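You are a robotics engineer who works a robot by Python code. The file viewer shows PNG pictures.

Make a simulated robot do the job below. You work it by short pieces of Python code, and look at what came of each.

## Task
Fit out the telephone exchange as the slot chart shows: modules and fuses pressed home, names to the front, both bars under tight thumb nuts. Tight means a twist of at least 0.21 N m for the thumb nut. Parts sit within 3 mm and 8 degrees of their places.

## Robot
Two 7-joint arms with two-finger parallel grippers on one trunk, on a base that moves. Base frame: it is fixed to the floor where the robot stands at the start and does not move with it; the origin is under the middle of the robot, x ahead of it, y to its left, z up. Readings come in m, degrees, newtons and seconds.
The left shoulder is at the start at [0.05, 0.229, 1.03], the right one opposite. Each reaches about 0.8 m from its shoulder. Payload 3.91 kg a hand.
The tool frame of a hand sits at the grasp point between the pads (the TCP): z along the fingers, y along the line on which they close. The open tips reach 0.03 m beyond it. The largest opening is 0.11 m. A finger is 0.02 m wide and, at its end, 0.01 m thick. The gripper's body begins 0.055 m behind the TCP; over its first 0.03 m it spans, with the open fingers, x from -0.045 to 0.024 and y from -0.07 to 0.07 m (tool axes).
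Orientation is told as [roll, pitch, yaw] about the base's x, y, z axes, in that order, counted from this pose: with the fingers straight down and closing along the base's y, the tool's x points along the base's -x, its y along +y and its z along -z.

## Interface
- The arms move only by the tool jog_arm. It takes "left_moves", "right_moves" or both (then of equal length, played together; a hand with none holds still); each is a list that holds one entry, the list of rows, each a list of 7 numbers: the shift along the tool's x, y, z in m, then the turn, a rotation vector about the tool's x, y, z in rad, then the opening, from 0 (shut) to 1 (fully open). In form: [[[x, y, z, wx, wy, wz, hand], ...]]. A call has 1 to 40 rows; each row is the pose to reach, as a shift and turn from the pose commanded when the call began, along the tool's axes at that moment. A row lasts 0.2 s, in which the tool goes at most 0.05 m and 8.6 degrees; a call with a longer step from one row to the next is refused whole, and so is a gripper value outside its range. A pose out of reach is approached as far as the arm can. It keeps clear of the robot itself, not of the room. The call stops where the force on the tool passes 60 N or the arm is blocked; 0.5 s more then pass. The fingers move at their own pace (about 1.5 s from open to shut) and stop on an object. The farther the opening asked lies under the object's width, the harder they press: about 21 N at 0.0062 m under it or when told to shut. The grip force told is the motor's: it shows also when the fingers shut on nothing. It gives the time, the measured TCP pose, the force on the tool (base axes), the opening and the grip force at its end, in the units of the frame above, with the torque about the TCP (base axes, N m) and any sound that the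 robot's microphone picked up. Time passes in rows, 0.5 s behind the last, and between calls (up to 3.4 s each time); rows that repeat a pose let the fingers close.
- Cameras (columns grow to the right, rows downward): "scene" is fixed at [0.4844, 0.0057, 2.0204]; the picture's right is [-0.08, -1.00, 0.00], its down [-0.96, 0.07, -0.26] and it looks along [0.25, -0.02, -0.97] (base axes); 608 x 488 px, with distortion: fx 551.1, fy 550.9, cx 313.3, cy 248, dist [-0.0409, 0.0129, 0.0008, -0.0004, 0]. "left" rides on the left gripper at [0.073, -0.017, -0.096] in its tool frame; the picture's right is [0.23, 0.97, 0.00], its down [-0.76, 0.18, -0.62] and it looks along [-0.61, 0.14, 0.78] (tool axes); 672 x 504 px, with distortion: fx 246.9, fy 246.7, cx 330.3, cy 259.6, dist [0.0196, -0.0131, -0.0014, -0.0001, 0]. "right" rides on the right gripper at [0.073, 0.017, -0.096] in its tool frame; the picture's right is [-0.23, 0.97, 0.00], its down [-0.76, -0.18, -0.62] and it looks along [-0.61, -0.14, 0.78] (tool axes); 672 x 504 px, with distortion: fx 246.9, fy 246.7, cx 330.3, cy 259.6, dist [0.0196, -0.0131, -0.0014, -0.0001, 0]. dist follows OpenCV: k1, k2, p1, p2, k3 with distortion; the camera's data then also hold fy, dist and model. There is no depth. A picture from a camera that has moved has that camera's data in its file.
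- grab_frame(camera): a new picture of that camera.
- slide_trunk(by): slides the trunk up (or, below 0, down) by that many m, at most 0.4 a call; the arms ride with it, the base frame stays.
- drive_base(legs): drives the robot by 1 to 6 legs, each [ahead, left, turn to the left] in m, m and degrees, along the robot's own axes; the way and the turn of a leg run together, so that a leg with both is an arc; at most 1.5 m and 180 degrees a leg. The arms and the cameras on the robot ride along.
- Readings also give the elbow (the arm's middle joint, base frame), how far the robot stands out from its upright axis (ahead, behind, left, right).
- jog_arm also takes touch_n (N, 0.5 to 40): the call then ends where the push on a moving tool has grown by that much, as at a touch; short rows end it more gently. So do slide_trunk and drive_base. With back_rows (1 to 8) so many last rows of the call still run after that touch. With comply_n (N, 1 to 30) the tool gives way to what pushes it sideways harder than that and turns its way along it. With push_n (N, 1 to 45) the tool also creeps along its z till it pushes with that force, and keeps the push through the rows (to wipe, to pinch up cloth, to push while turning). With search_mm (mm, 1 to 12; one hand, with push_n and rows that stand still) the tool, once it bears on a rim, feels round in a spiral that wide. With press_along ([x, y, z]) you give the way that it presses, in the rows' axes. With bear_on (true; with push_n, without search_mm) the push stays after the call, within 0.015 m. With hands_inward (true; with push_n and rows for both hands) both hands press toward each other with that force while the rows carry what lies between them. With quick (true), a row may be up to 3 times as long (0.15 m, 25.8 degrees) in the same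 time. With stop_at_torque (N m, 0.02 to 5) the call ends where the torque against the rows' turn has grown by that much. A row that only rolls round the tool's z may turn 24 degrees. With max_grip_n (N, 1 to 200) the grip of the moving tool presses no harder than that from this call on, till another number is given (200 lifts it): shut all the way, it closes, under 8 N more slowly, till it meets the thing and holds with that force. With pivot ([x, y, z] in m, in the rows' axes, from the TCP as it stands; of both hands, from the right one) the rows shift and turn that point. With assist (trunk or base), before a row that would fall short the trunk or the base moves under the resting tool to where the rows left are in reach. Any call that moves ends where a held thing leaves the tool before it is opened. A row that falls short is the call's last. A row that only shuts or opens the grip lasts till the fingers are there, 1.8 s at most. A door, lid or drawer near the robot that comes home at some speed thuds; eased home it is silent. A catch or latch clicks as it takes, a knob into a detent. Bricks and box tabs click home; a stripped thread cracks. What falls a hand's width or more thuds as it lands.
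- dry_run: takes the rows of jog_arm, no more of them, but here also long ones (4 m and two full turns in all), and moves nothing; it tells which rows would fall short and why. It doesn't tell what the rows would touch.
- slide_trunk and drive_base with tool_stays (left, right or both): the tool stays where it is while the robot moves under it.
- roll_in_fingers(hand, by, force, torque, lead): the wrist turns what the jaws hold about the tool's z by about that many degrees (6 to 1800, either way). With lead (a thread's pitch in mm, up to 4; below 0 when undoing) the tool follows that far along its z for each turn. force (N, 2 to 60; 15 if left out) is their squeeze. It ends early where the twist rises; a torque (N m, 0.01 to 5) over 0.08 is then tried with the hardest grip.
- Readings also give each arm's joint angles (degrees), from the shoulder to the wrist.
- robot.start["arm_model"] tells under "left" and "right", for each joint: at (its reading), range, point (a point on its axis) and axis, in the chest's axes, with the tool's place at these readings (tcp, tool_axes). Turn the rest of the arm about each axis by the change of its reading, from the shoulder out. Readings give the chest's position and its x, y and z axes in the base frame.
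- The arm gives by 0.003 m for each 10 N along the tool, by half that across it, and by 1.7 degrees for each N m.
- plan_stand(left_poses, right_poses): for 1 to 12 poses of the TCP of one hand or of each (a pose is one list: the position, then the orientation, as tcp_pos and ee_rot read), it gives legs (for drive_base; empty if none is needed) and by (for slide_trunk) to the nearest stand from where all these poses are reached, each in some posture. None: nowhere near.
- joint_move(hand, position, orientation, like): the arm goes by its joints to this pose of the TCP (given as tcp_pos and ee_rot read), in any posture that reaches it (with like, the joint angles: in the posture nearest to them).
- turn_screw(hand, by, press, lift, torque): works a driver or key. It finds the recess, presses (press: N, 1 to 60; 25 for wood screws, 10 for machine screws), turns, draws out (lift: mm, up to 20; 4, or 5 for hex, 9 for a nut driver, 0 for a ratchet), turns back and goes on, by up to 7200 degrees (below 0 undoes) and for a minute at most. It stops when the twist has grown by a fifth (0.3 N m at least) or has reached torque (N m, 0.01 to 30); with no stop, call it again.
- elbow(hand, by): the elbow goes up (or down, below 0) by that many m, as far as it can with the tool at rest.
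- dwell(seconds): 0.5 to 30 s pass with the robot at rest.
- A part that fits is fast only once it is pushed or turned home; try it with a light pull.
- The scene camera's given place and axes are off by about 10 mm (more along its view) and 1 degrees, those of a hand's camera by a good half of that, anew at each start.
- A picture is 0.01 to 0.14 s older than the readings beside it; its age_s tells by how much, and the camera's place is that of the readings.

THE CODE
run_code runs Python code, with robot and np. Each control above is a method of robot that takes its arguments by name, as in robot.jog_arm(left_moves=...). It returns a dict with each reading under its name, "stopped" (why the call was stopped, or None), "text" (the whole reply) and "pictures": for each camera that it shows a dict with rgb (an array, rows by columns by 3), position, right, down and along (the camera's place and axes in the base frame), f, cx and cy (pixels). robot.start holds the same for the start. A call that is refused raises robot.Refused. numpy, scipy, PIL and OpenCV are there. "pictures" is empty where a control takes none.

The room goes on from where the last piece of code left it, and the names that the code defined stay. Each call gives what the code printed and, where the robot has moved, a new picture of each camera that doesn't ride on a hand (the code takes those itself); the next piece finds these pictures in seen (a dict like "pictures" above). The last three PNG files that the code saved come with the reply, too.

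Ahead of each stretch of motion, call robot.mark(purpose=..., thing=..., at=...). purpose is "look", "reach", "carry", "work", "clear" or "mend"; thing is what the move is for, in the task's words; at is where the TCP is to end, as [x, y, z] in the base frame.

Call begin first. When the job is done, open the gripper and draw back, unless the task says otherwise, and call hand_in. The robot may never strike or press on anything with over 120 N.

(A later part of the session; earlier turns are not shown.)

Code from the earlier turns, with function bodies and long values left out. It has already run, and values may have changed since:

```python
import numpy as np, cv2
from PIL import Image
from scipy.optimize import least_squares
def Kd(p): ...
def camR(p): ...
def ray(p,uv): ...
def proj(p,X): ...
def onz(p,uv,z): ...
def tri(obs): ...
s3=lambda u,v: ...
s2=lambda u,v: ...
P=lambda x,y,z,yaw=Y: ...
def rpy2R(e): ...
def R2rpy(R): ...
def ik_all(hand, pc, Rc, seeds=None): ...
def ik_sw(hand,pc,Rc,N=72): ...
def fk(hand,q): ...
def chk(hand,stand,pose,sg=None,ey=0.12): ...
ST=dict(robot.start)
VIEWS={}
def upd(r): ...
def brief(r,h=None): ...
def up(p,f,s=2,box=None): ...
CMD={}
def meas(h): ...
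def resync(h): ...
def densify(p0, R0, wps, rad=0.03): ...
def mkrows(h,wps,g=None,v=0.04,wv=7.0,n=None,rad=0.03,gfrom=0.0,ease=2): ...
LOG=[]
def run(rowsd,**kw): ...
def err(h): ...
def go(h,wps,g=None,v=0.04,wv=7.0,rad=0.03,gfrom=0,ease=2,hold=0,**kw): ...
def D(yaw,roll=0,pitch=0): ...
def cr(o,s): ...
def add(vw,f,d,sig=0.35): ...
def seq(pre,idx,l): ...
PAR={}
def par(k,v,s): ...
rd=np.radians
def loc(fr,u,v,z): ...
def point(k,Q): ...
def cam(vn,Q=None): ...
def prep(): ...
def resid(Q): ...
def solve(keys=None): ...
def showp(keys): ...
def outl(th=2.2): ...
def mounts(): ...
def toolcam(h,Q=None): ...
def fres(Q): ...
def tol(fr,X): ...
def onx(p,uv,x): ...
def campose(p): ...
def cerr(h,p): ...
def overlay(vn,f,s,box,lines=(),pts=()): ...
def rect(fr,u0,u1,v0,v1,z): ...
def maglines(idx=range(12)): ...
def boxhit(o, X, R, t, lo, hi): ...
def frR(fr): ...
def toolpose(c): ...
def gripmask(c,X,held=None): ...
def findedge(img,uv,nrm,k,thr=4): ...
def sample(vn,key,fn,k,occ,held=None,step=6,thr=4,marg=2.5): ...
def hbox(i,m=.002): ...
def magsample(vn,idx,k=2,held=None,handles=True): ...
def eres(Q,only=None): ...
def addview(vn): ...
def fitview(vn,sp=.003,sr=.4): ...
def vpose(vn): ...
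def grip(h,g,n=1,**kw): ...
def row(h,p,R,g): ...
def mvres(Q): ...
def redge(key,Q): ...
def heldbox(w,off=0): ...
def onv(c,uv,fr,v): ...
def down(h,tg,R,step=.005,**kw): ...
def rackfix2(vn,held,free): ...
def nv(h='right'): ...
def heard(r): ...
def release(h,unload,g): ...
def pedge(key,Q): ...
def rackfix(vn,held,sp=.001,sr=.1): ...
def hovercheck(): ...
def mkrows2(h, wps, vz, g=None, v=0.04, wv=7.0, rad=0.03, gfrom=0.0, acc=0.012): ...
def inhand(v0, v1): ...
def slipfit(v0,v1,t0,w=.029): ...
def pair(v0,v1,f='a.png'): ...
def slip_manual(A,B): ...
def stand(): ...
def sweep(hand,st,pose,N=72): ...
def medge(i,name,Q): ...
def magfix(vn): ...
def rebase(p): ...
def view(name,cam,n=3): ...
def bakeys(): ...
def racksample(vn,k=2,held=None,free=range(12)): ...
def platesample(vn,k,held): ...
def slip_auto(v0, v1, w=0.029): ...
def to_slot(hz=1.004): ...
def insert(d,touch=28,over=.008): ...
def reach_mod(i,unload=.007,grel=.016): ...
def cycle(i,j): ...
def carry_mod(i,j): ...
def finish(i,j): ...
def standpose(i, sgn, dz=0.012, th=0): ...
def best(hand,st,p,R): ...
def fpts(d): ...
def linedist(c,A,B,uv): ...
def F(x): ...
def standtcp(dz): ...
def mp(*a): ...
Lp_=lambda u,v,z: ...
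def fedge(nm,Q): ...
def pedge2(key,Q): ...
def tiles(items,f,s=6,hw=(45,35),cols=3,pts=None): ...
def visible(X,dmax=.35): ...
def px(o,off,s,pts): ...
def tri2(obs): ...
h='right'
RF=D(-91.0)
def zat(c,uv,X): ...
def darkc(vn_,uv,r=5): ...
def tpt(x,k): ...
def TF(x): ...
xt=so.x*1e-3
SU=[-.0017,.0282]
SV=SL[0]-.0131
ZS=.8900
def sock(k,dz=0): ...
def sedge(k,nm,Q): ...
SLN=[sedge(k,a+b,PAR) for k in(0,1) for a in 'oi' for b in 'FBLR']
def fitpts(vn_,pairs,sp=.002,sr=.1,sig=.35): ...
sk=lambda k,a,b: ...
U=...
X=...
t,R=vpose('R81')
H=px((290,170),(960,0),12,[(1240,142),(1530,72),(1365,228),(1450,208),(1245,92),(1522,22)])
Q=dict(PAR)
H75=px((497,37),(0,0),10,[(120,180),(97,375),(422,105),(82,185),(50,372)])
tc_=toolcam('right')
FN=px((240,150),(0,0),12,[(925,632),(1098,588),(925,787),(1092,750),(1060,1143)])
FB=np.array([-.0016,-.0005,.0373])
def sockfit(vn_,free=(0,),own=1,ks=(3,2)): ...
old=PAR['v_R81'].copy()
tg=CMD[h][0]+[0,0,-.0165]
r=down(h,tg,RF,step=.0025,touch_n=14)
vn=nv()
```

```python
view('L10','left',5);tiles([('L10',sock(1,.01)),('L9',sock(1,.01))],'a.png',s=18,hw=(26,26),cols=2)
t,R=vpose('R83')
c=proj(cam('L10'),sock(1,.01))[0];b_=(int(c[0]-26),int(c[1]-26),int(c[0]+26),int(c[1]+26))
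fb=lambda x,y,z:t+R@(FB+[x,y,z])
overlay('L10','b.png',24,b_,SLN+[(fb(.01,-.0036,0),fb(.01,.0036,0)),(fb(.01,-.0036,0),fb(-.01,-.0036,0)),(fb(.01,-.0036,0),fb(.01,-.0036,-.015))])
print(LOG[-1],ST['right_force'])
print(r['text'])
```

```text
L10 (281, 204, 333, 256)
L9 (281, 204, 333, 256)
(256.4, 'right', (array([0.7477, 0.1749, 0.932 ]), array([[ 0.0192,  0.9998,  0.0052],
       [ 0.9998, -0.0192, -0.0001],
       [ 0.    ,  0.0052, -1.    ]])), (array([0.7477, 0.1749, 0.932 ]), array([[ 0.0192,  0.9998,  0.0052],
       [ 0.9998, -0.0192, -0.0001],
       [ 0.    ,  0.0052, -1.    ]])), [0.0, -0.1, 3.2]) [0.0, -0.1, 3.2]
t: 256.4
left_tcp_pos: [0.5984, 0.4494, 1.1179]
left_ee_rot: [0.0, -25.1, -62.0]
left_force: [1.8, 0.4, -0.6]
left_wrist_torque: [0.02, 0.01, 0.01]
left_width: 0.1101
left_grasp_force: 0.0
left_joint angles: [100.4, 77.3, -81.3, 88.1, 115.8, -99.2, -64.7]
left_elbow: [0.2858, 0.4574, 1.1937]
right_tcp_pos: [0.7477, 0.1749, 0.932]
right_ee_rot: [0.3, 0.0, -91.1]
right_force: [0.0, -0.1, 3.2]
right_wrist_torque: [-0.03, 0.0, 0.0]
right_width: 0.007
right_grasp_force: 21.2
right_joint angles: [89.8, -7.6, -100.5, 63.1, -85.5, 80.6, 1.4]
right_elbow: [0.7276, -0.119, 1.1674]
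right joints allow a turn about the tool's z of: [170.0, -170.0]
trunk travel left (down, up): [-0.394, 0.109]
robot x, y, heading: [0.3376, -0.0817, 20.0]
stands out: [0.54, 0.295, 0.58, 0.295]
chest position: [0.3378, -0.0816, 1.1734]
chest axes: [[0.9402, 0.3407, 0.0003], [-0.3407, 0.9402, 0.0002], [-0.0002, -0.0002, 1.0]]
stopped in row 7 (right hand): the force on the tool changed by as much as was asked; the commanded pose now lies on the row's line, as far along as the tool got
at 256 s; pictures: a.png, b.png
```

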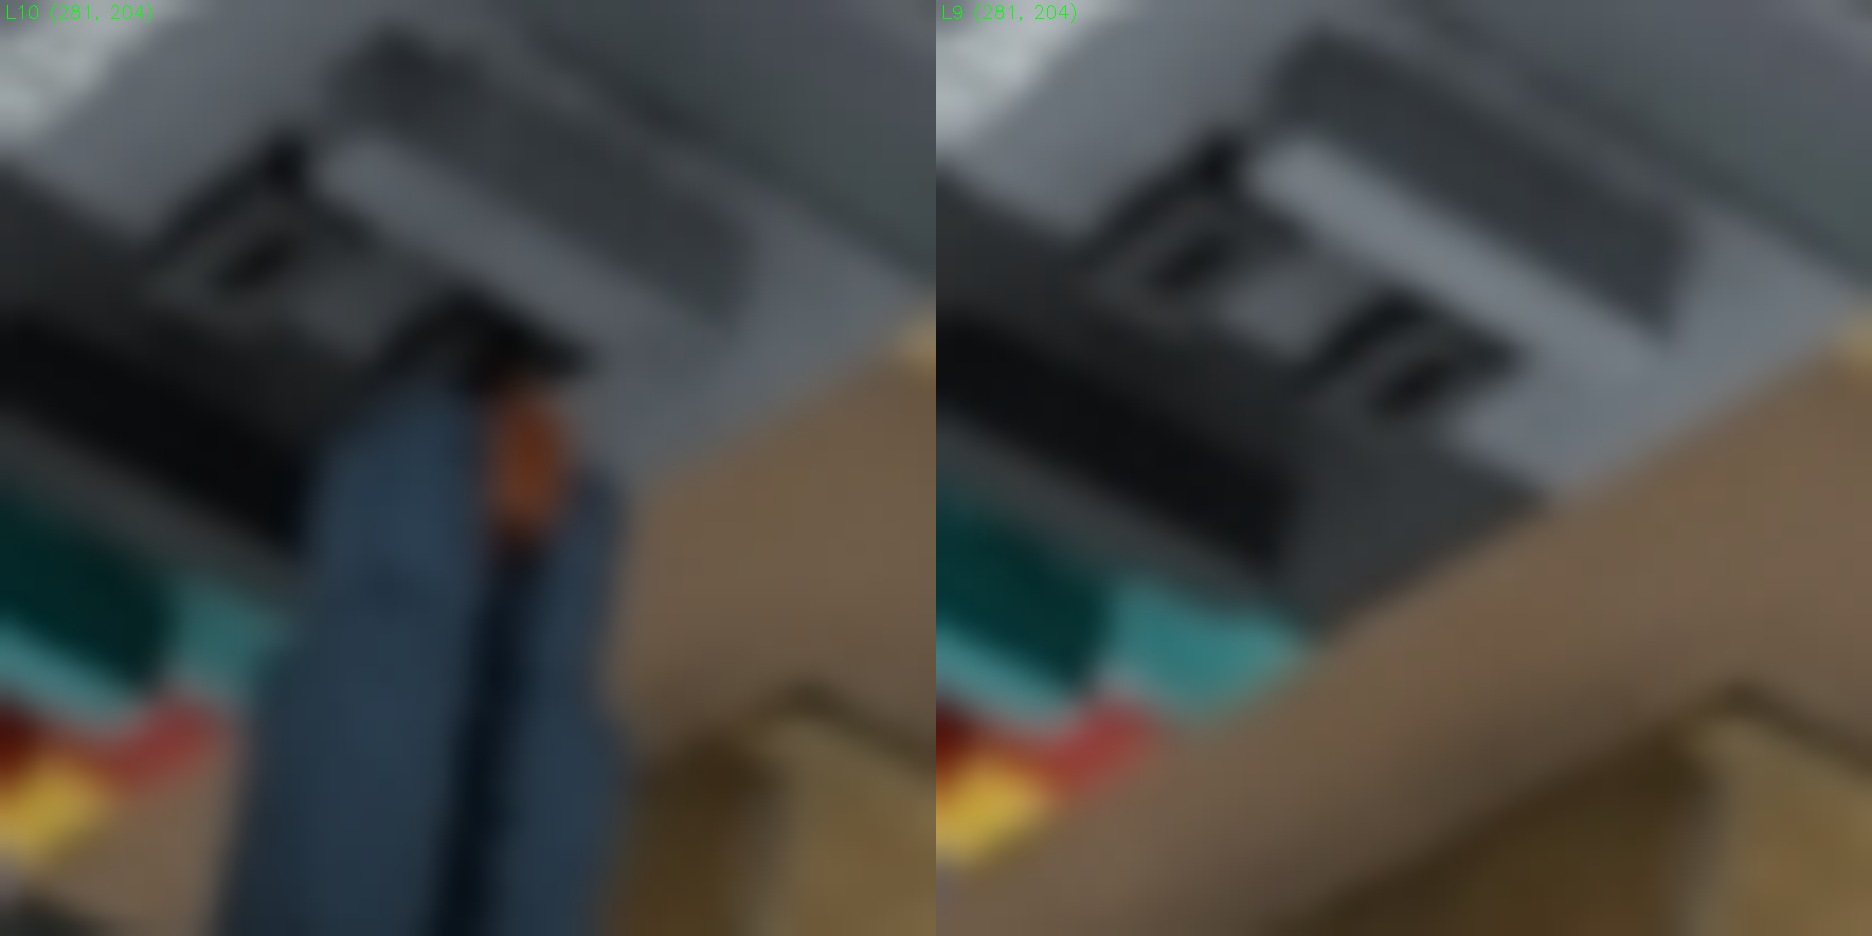

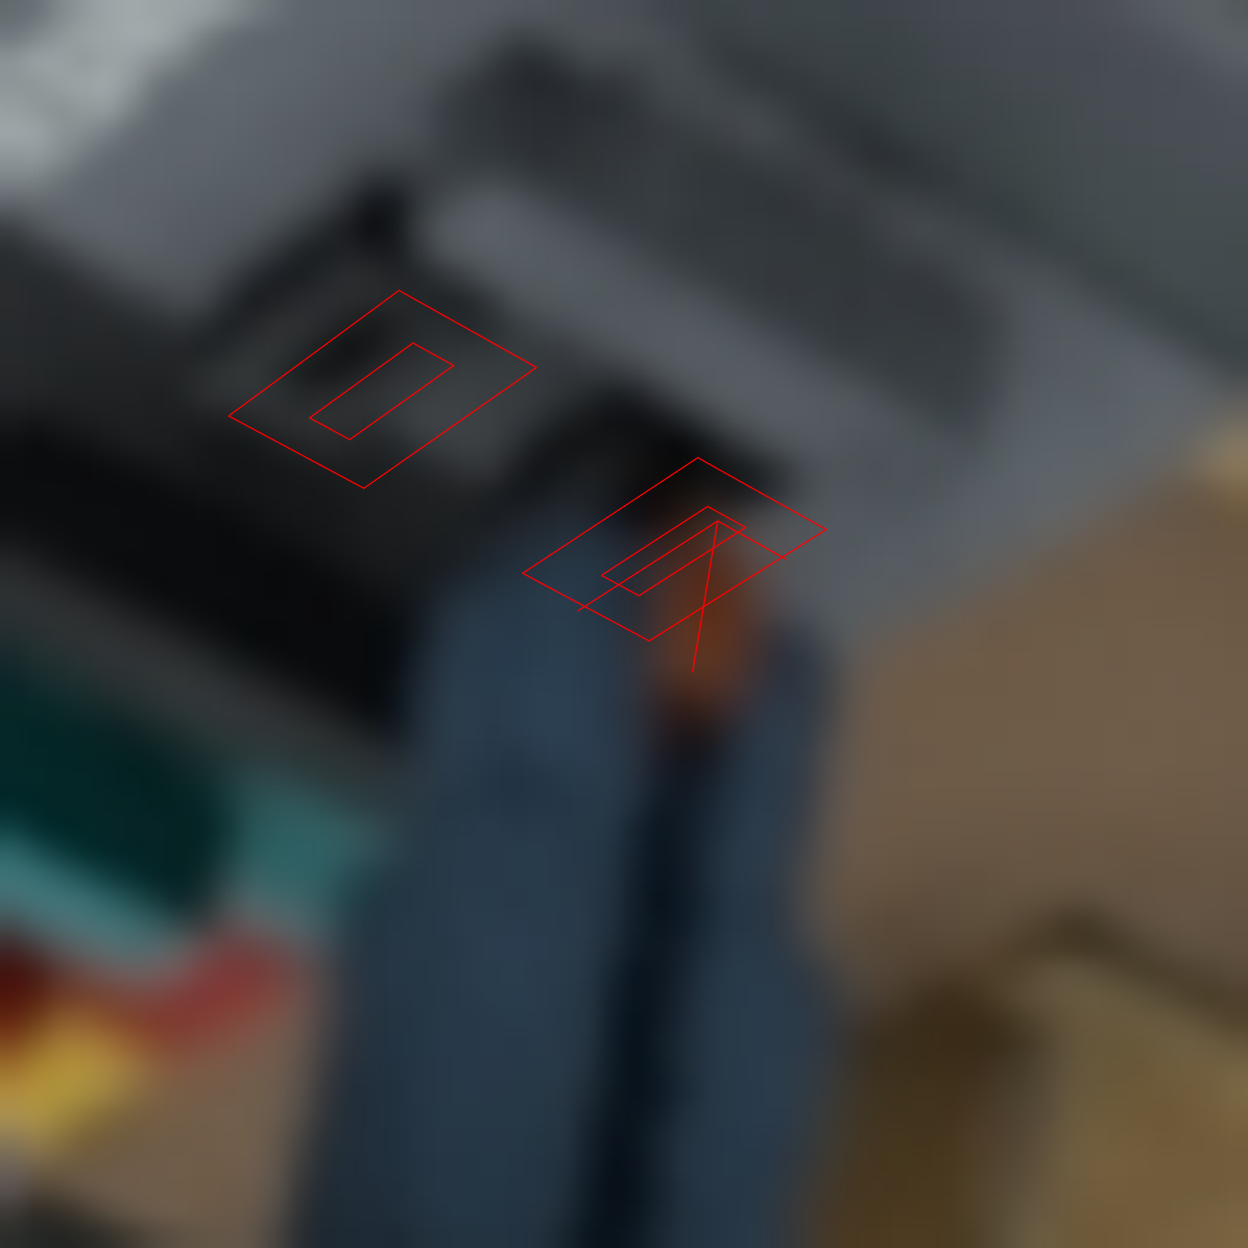

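```python
FB=np.array([0,-.0005,.0335])
p=CMD[h][0].copy()
robot.mark(purpose='mend',thing='first fuse',at=[float(p[0]),float(p[1]-.003),ZS+.0335])
r=run({h:[row(h,p+[0,0,.003],RF,0.),row(h,p+[-.0002,-.0031,.0035],RF,0.)]});brief(r,h)
vn=nv();d=sockfit(vn)
r=run({h:[[0,0,0,0,0,0,0.]]*3},push_n=16,search_mm=3);brief(r,h);print(r['text'].split('chest axes')[1])
vn=nv();d=sockfit(vn);overlay(vn,'a.png',12,(240,170,380,290),SLN)
view('L11','left',5);tiles([('L10',sock(1,.01)),('L11',sock(1,.01))],'b.png',s=18,hw=(26,26),cols=2)
```

```text
t=257.0 stop=None
 right: p=[0.7459, 0.172, 0.9334] e=[0.2, -0.1, -91.1] F=[-0.1, -0.3, 0.9] T=[-0.01, 0.01, 0.01] w=0.007 g=21.0 q=[90.1, -6.9, -100.4, 64.5, -85.4, 80.7, 2.0]
R84 fuse bottom off [-2.29 -0.53  7.66] [-0.6129 -1.011  -2.2419] (np.float64(0.3548600368873442), 15) true-cmd [-2.02 -1.04 -3.38]
t=259.9 stop=stopped in row 3 (right hand): it sank and bears again, or is held from two sides; the commanded pose is now the measured one
 right: p=[0.7471, 0.1704, 0.9246] e=[0.3, 0.2, -91.0] F=[0.2, 1.0, 0.4] T=[0.03, 0.01, 0.04] w=0.007 g=21.1 q=[89.2, -6.7, -101.0, 64.5, -86.3, 79.6, 2.0]
: [[0.9402, 0.3407, 0.0002], [-0.3407, 0.9402, 0.0], [-0.0002, -0.0001, 1.0]]
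heard: snap
stopped in row 3 (right hand): it sank and bears again, or is held from two sides; the commanded pose is now the measured one
R85 fuse bottom off [-0.15 -0.12  0.19] [ 0.2715  0.7877 -0.9116] (np.float64(0.4540204881449996), 16) true-cmd [ 0.27  0.79 -0.91]
L10 (281, 204, 333, 256)
L11 (281, 204, 333, 256)
at 260 s; pictures: scene, a.png, b.png
```

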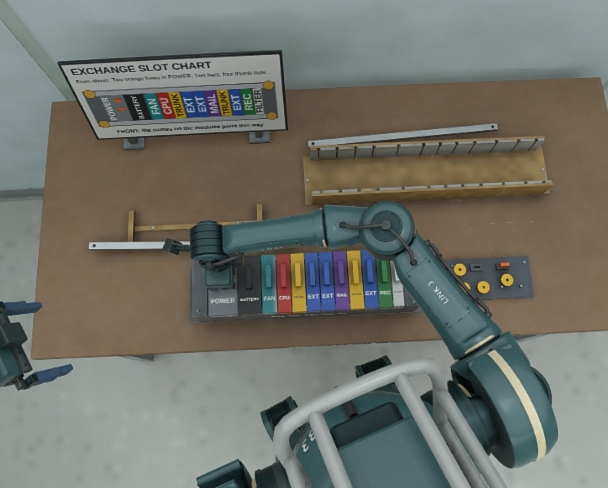

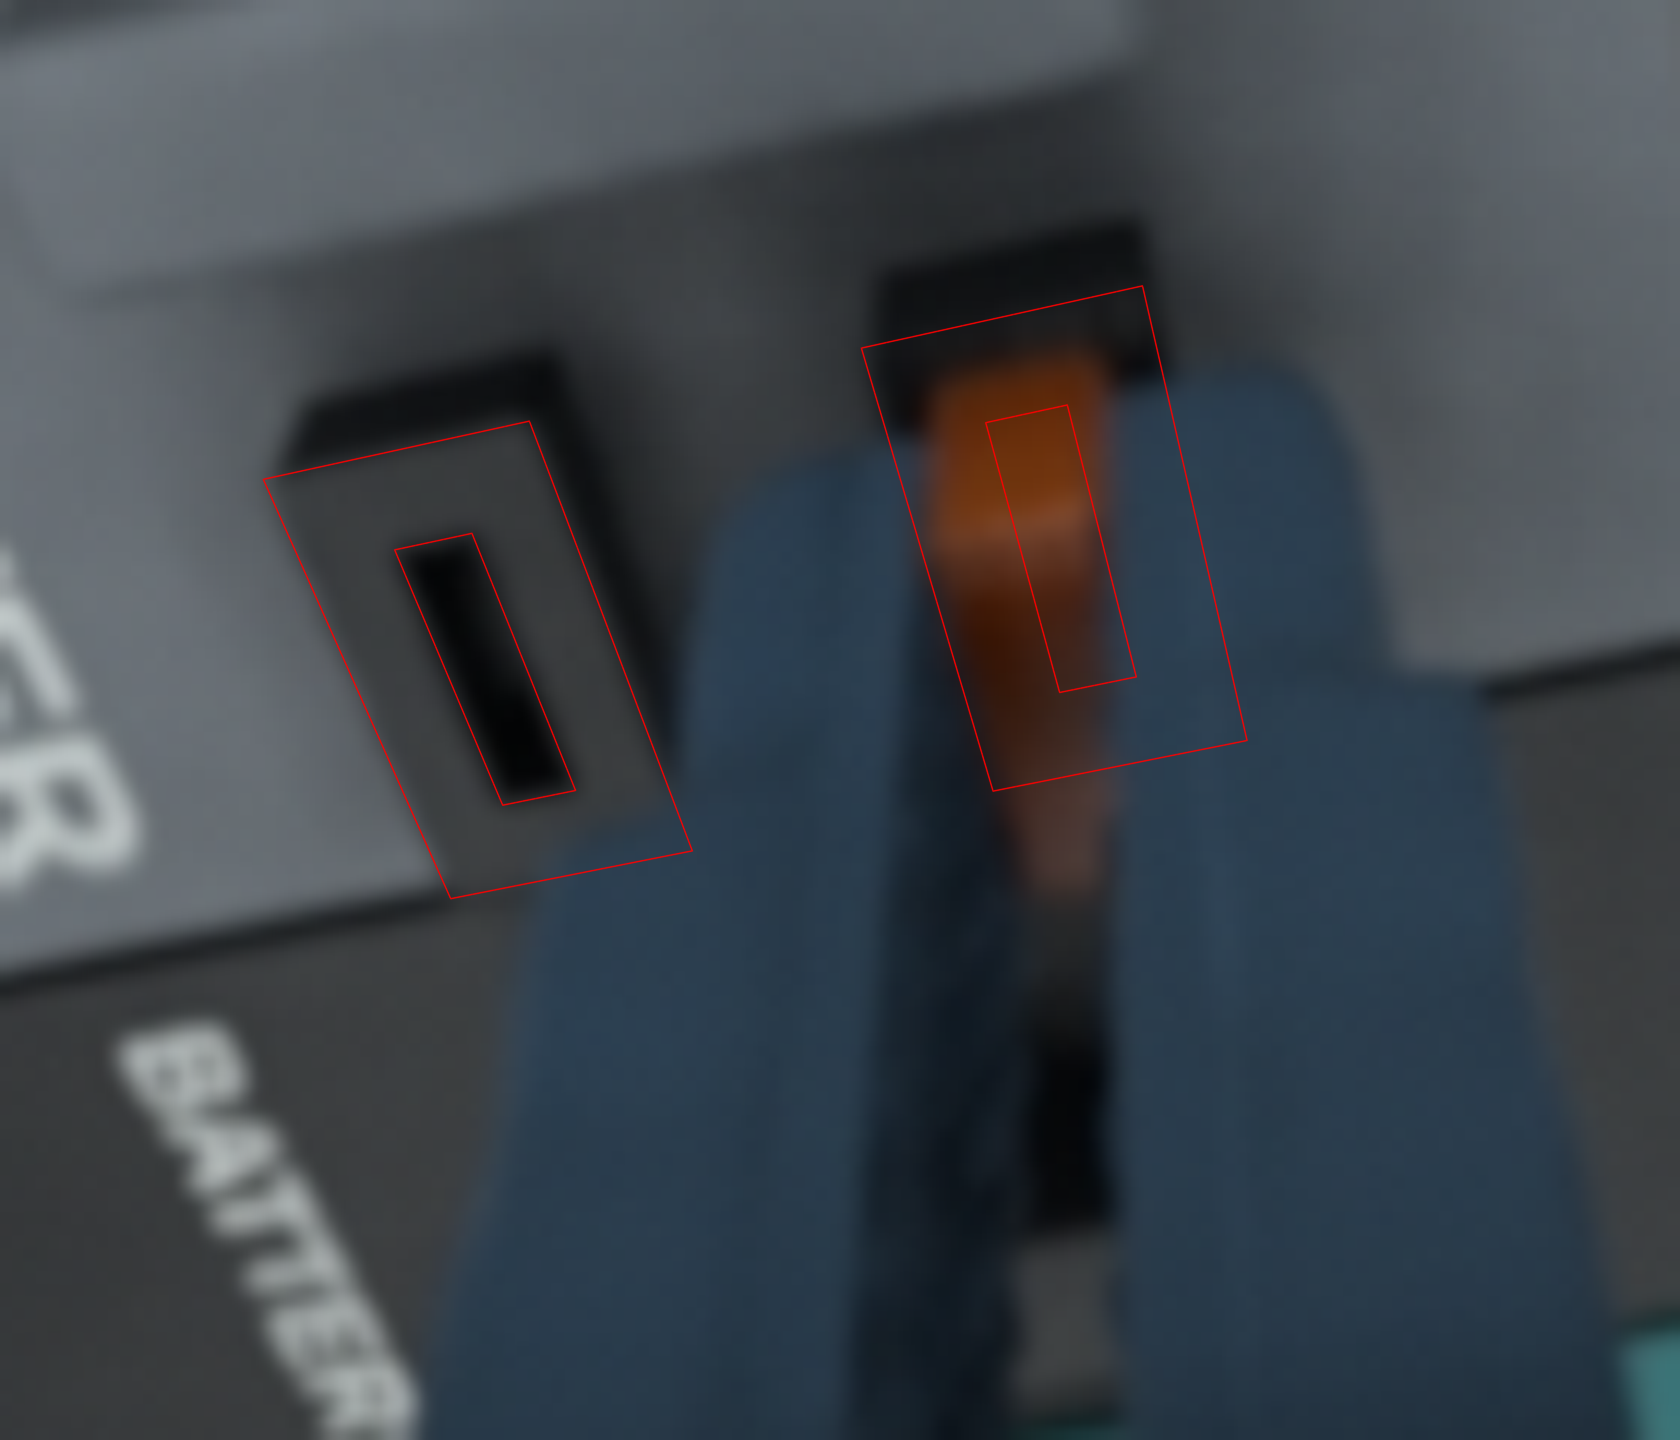

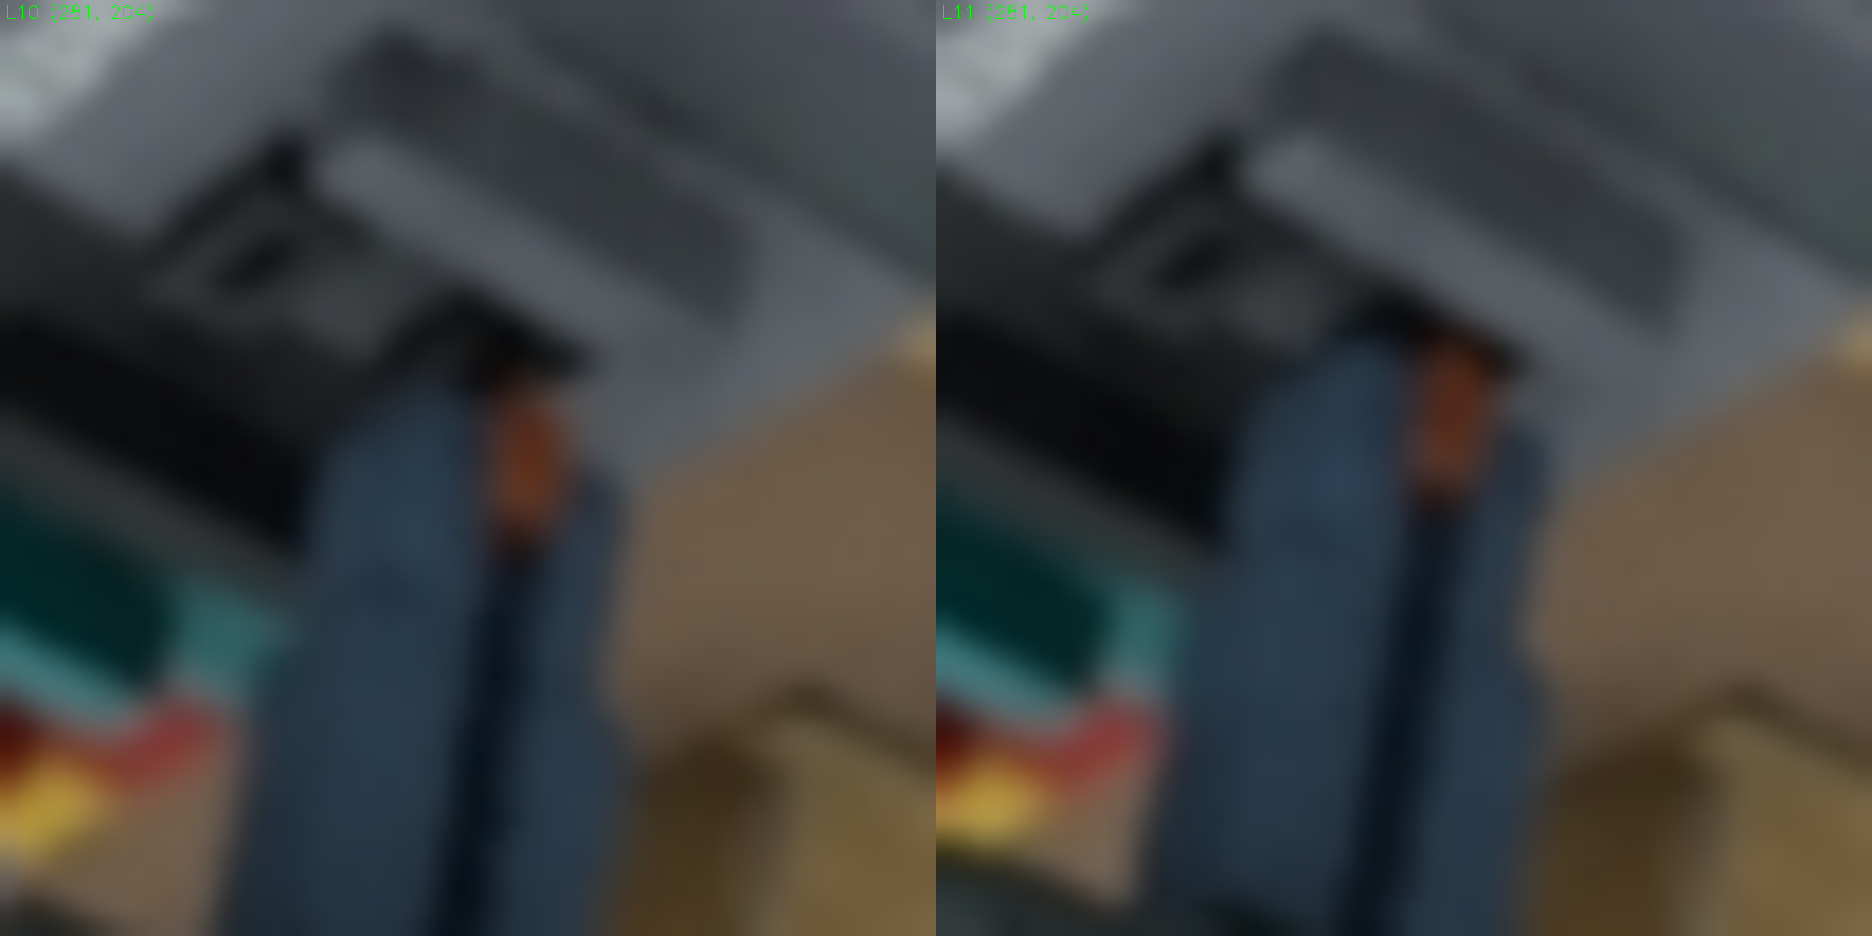

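```python
p=CMD[h][0].copy()
robot.mark(purpose='clear',thing='first fuse',at=[float(p[0]),float(p[1]),.97])
r=run({h:[row(h,p,CMD[h][1],.015/.11)]});brief(r,h)
tg=np.array([.7376,-.4379,.829]);hov=tg+[0,0,.021]
robot.mark(purpose='reach',thing='second fuse',at=tg.tolist())
wps=[(np.r_[p[:2],.985],RF),(np.r_[hov[0],hov[1]+.01,.985],RF),(hov,RF)]
rows=mkrows2(h,wps,lambda p,u:1,v=.042,rad=[.032,.10],acc=.011)
pts,rs,us=densify(*CMD[h],wps,[.032,.10]);print(pts[np.argmin(abs(pts[:,1]+.34))])
tx=robot.dry_run(right_moves=[rows])['text'];print(len(rows),tx);assert tx.startswith('every row')
r=run({h:rows});brief(r,h);heard(r);print(err(h))
def nutfit(v_,keys='ABCD',sp=.001):
    addview(v_);c=cam(v_);prs=[]
    for k in keys:
        X=tpt(xt,k);uv=proj(c,X)[0]
        if not(10<uv[0]<660 and 10<uv[1]<490): continue
        o=darkc(v_,uv,int(max(4,.0075*247/np.linalg.norm(X-c['position']))))
        if o is not None and np.linalg.norm(o-uv)<7: prs.append((X,o))
    o=fitpts(v_,prs,sp);print(v_,len(prs),o);return vpose(v_)
vn=nv();t,R=nutfit(vn);print('fuse top in tool',R.T@(np.r_[xt[11:13],xt[13]]-t)*1000)
overlay(vn,'a.png',8,(230,120,430,300),[(tpt(xt,'g%d'%i),tpt(xt,'g%d'%((i+1)%4))) for i in range(4)])
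```

```text
t=260.4 stop=None
 right: p=[0.7471, 0.1704, 0.9247] e=[0.3, 0.2, -91.1] F=[0.5, -0.6, 0.2] T=[0.0, 0.02, 0.0] w=0.0152 g=0.0 q=[89.2, -6.7, -101.1, 64.5, -86.3, 79.6, 2.0]
[ 0.739  -0.3377  0.9848]
22 every row is in reach
t=265.3 stop=None
 right: p=[0.7375, -0.438, 0.8511] e=[-0.2, -0.3, -91.0] F=[0.4, -0.3, 0.7] T=[0.0, 0.02, 0.02] w=0.0152 g=0.0 q=[92.7, 104.8, -119.3, 119.2, -104.5, 67.6, -51.5]
(array([-0.1, -0.1,  1.1]), array([-0.3 ,  0.21, -0.  ]))
R86 2 (array([-0.28,  1.12, -0.25]), array([ 0.,  0., -0.]), [[-0.0, 0.0], [-0.0, -0.1]])
fuse top in tool [-1.3582  0.5714 40.4887]
at 265 s; pictures: scene, a.png
```

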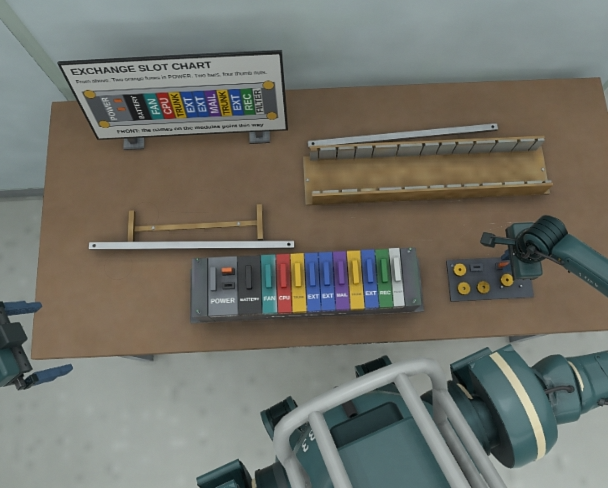

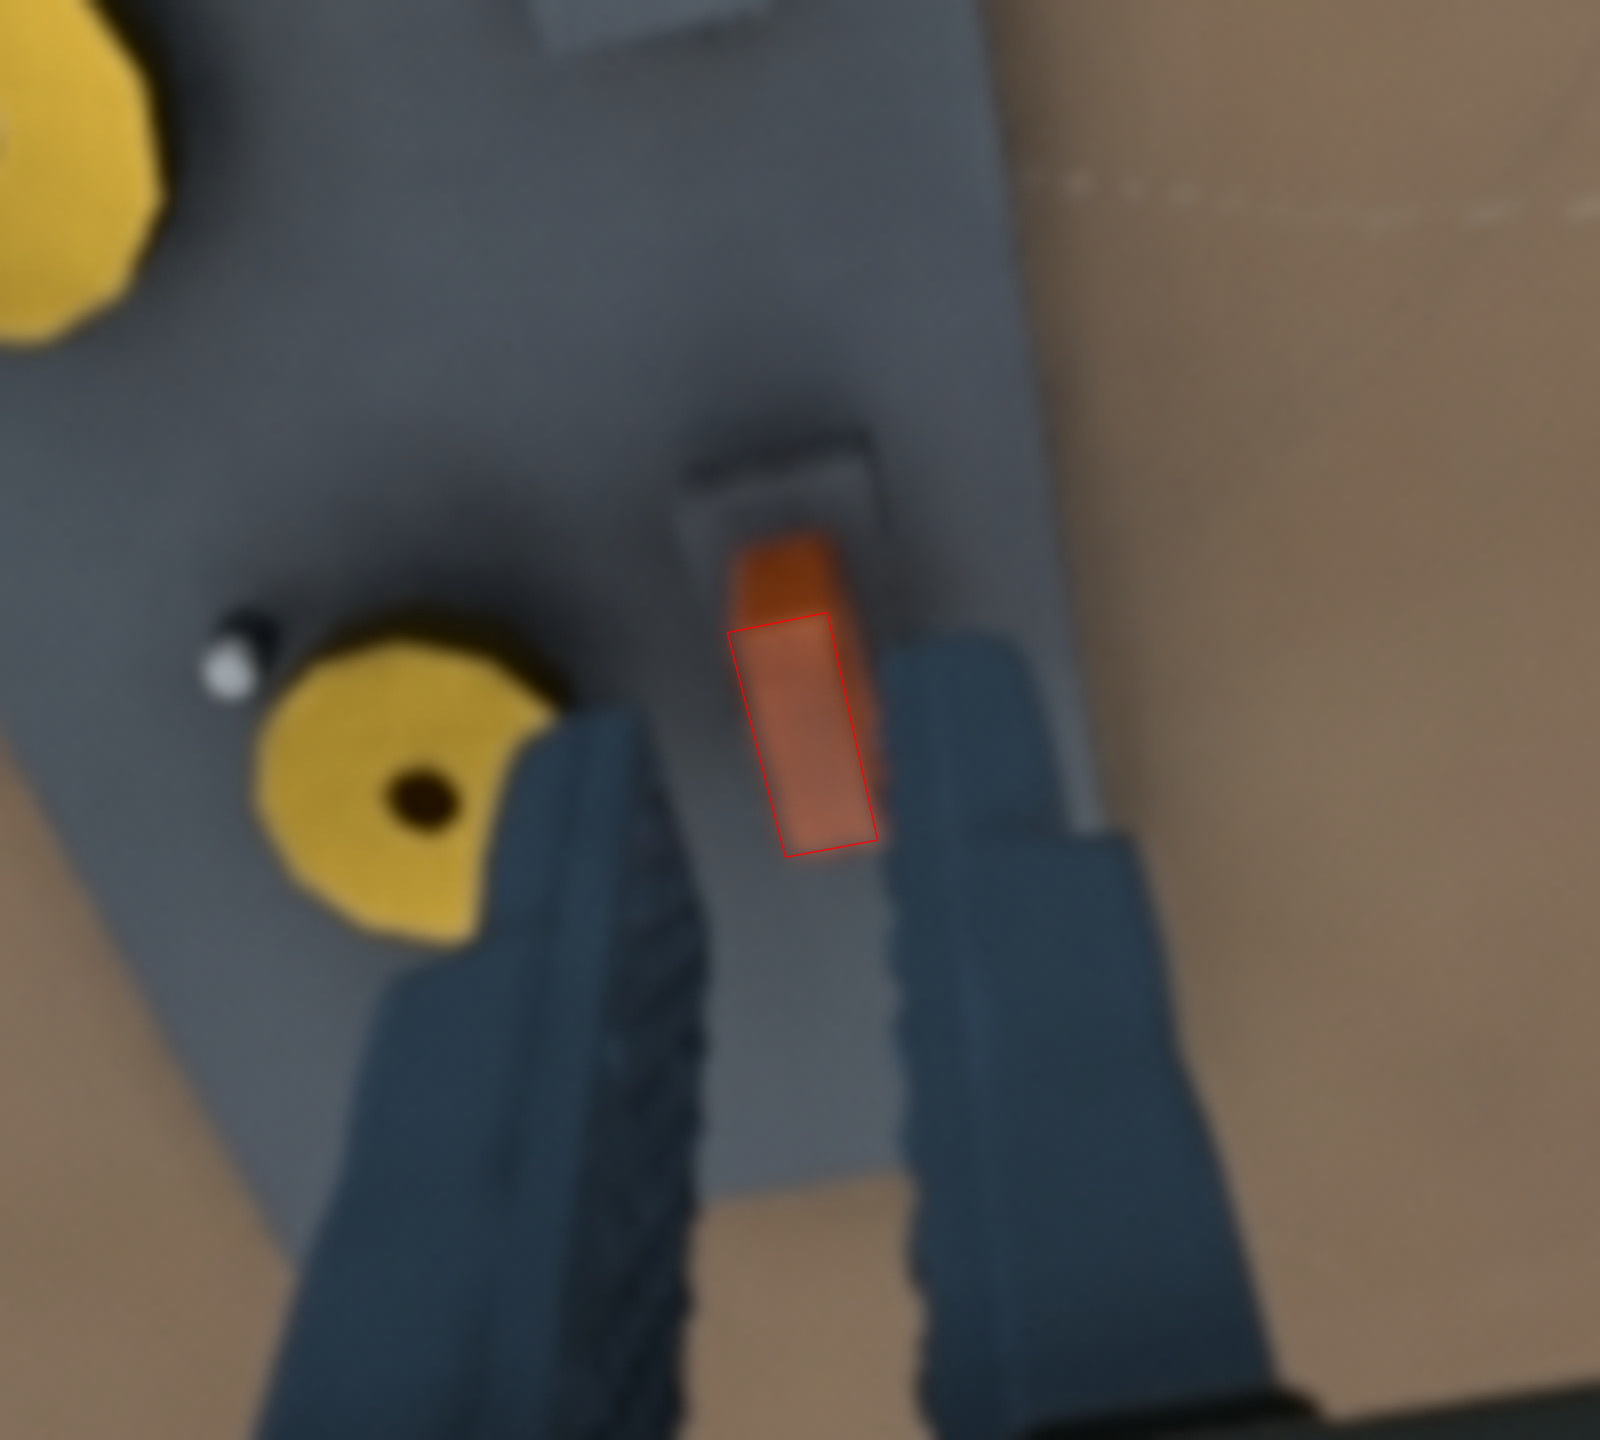

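```python
tg=np.array([.7385,-.4385,.829])
r=down(h,tg,RF,step=.005,touch_n=4);assert not r['stopped']
r=run({h:[[0,0,0,0,0,0,0.]]});brief(r,h)
vg2=nv();t,R=nutfit(vg2);ft=R.T@(np.r_[xt[11:13],xt[13]]-t);print('fuse top in tool',ft*1000)
assert .006<r['right_width']<.009
robot.mark(purpose='carry',thing='second fuse',at=sock(0,.0335).tolist())
r=down(h,CMD[h][0]+[0,0,.02],RF,step=.005,touch_n=14)
v1=nv()
ims=[VIEWS[v_]['rgb'][180:260,300:355] for v_ in('R80',vg2,v1)]
Image.fromarray(np.hstack(ims)).resize((165*12,80*12),Image.BICUBIC).save('a.png');print(vg2,v1)
```

```text
t=266.7 stop=None
 right: p=[0.739, -0.4374, 0.8295] e=[-0.2, -0.2, -91.0] F=[0.1, 0.8, 0.1] T=[-0.03, 0.0, 0.0] w=0.0152 g=0.0 q=[90.9, 102.4, -122.0, 117.0, -105.6, 63.0, -50.5]
 meas-cmd [0.5 1.1 0.5] [-0.2  0.2 -0. ]
t=267.3 stop=None
 right: p=[0.7389, -0.4374, 0.8293] e=[-0.2, -0.2, -91.0] F=[-0.3, -0.7, 0.4] T=[-0.06, 0.02, -0.02] w=0.0067 g=20.9 q=[90.9, 102.4, -122.0, 117.0, -105.6, 62.9, -50.5]
R87 3 (array([-0.75, -0.3 ,  0.16]), array([0.01, 0.01, 0.01]), [[0.0, -0.0], [-0.1, 0.2], [0.0, -0.1]])
fuse top in tool [-0.6977 -0.4447 19.0976]
t=268.7 stop=None
 right: p=[0.738, -0.4361, 0.8493] e=[-0.2, -0.3, -91.1] F=[-0.1, -0.6, -0.4] T=[-0.02, -0.01, 0.0] w=0.0067 g=21.5 q=[91.4, 104.2, -118.5, 119.0, -104.4, 67.0, -51.1]
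 meas-cmd [-0.5  2.4  0.3] [-0.3   0.21 -0.1 ]
R87 R88
at 269 s; pictures: scene, a.png
```

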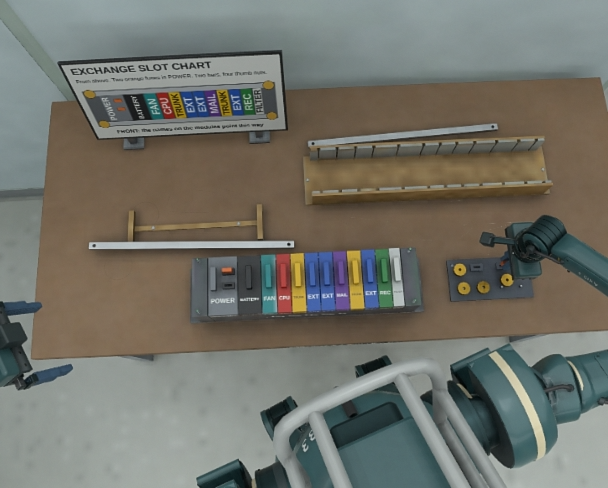

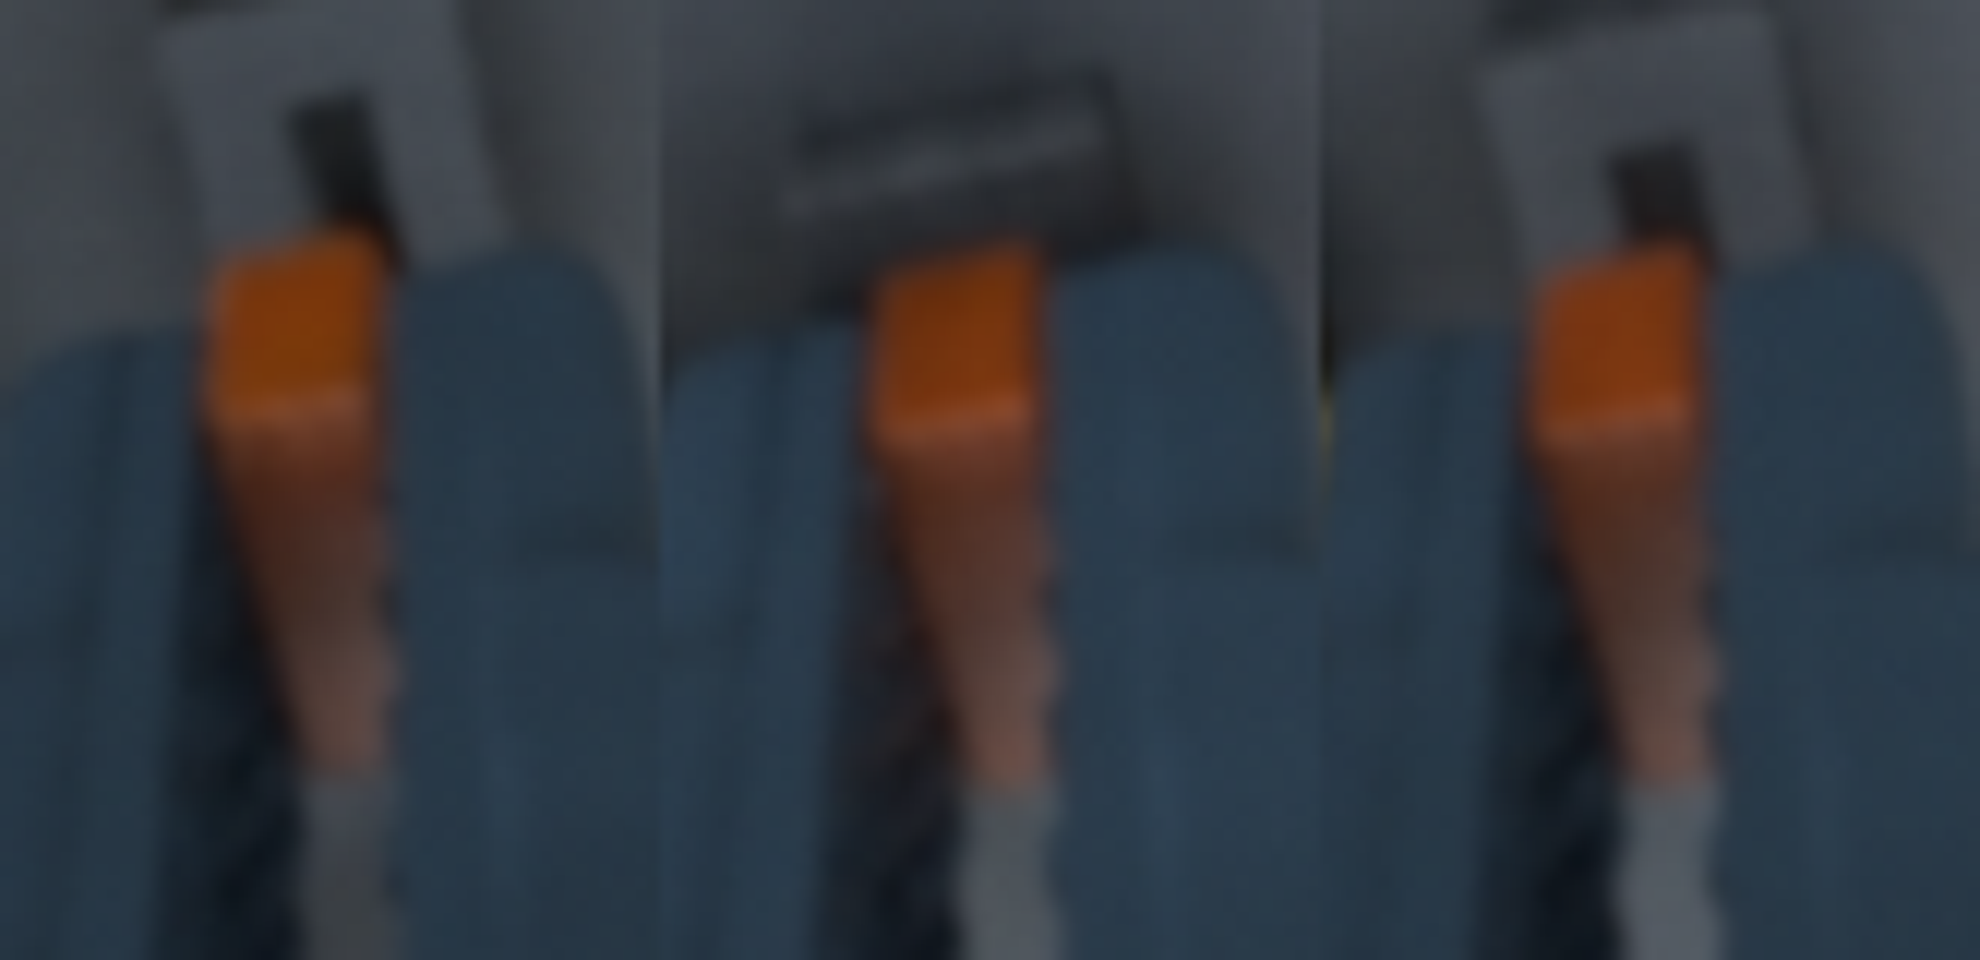

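```python
FB=np.array([-.0008,-.0005,.034])
hov=sock(0,.0155)-RF@FB+[0,.0008,0]
p0=CMD[h][0]
wps=[(np.r_[p0[0],p0[1]+.03,.975],RF),(np.r_[hov[:2],.975],RF),(hov,RF)]
rows=mkrows2(h,wps,lambda p,u:1,v=.026,rad=[.09,.028],acc=.005)
tx=robot.dry_run(right_moves=[rows])['text'];print(len(rows),tx);assert tx.startswith('every row')
r=run({h:rows});brief(r,h);heard(r);print(err(h))
vn=nv();addview(vn)
def sockfit0(vn_,ks=(4,3,2)):
    addview(vn_);held=([-.014,-.006,.015],[.012,.006,.036])
    for kk in ks:
        for k,nm in[(0,'oF'),(0,'oB'),(0,'iL'),(0,'oL'),(1,'oL'),(1,'oB')]:
            sample(vn_,('s',k,nm),lambda Q,k=k,nm=nm:sedge(k,nm,Q),kk,[],held,step=5,thr=2,marg=1.5)
        o=fitview(vn_,.001,.08)
    t,R=vpose(vn_);d=tol(PAR['rack'],t+R@FB)[0]-[SU[0],SV,ZS]
    print(vn_,'fuse bottom off',np.round(d*1000,2),o[0],o[2:],'true-cmd',np.round((t-CMD[h][0])*1000,2));return d
d=sockfit0(vn)
overlay(vn,'a.png',12,(270,150,410,270),SLN);up(VIEWS[vn],'b.png',12,(270,150,410,270));up(VIEWS[vn],'c.png',2)
```

```text
33 every row is in reach
t=275.5 stop=None
 right: p=[0.719, 0.1743, 0.9385] e=[-0.1, -0.2, -91.0] F=[-0.6, 0.1, 0.3] T=[0.0, -0.02, 0.0] w=0.0067 g=21.6 q=[91.6, -7.2, -100.2, 69.2, -84.6, 81.1, 6.9]
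(array([ 1.18,  0.75, -1.  ]), array([-0.2,  0.1, -0. ]))
R89 fuse bottom off [ 0.83  0.72 15.18] [-0.27   -0.7206  0.6721] (np.float64(1.5367557532872502), 17) true-cmd [ 0.91  0.03 -0.33]
at 276 s; pictures: scene, a.png, b.png, c.png
```

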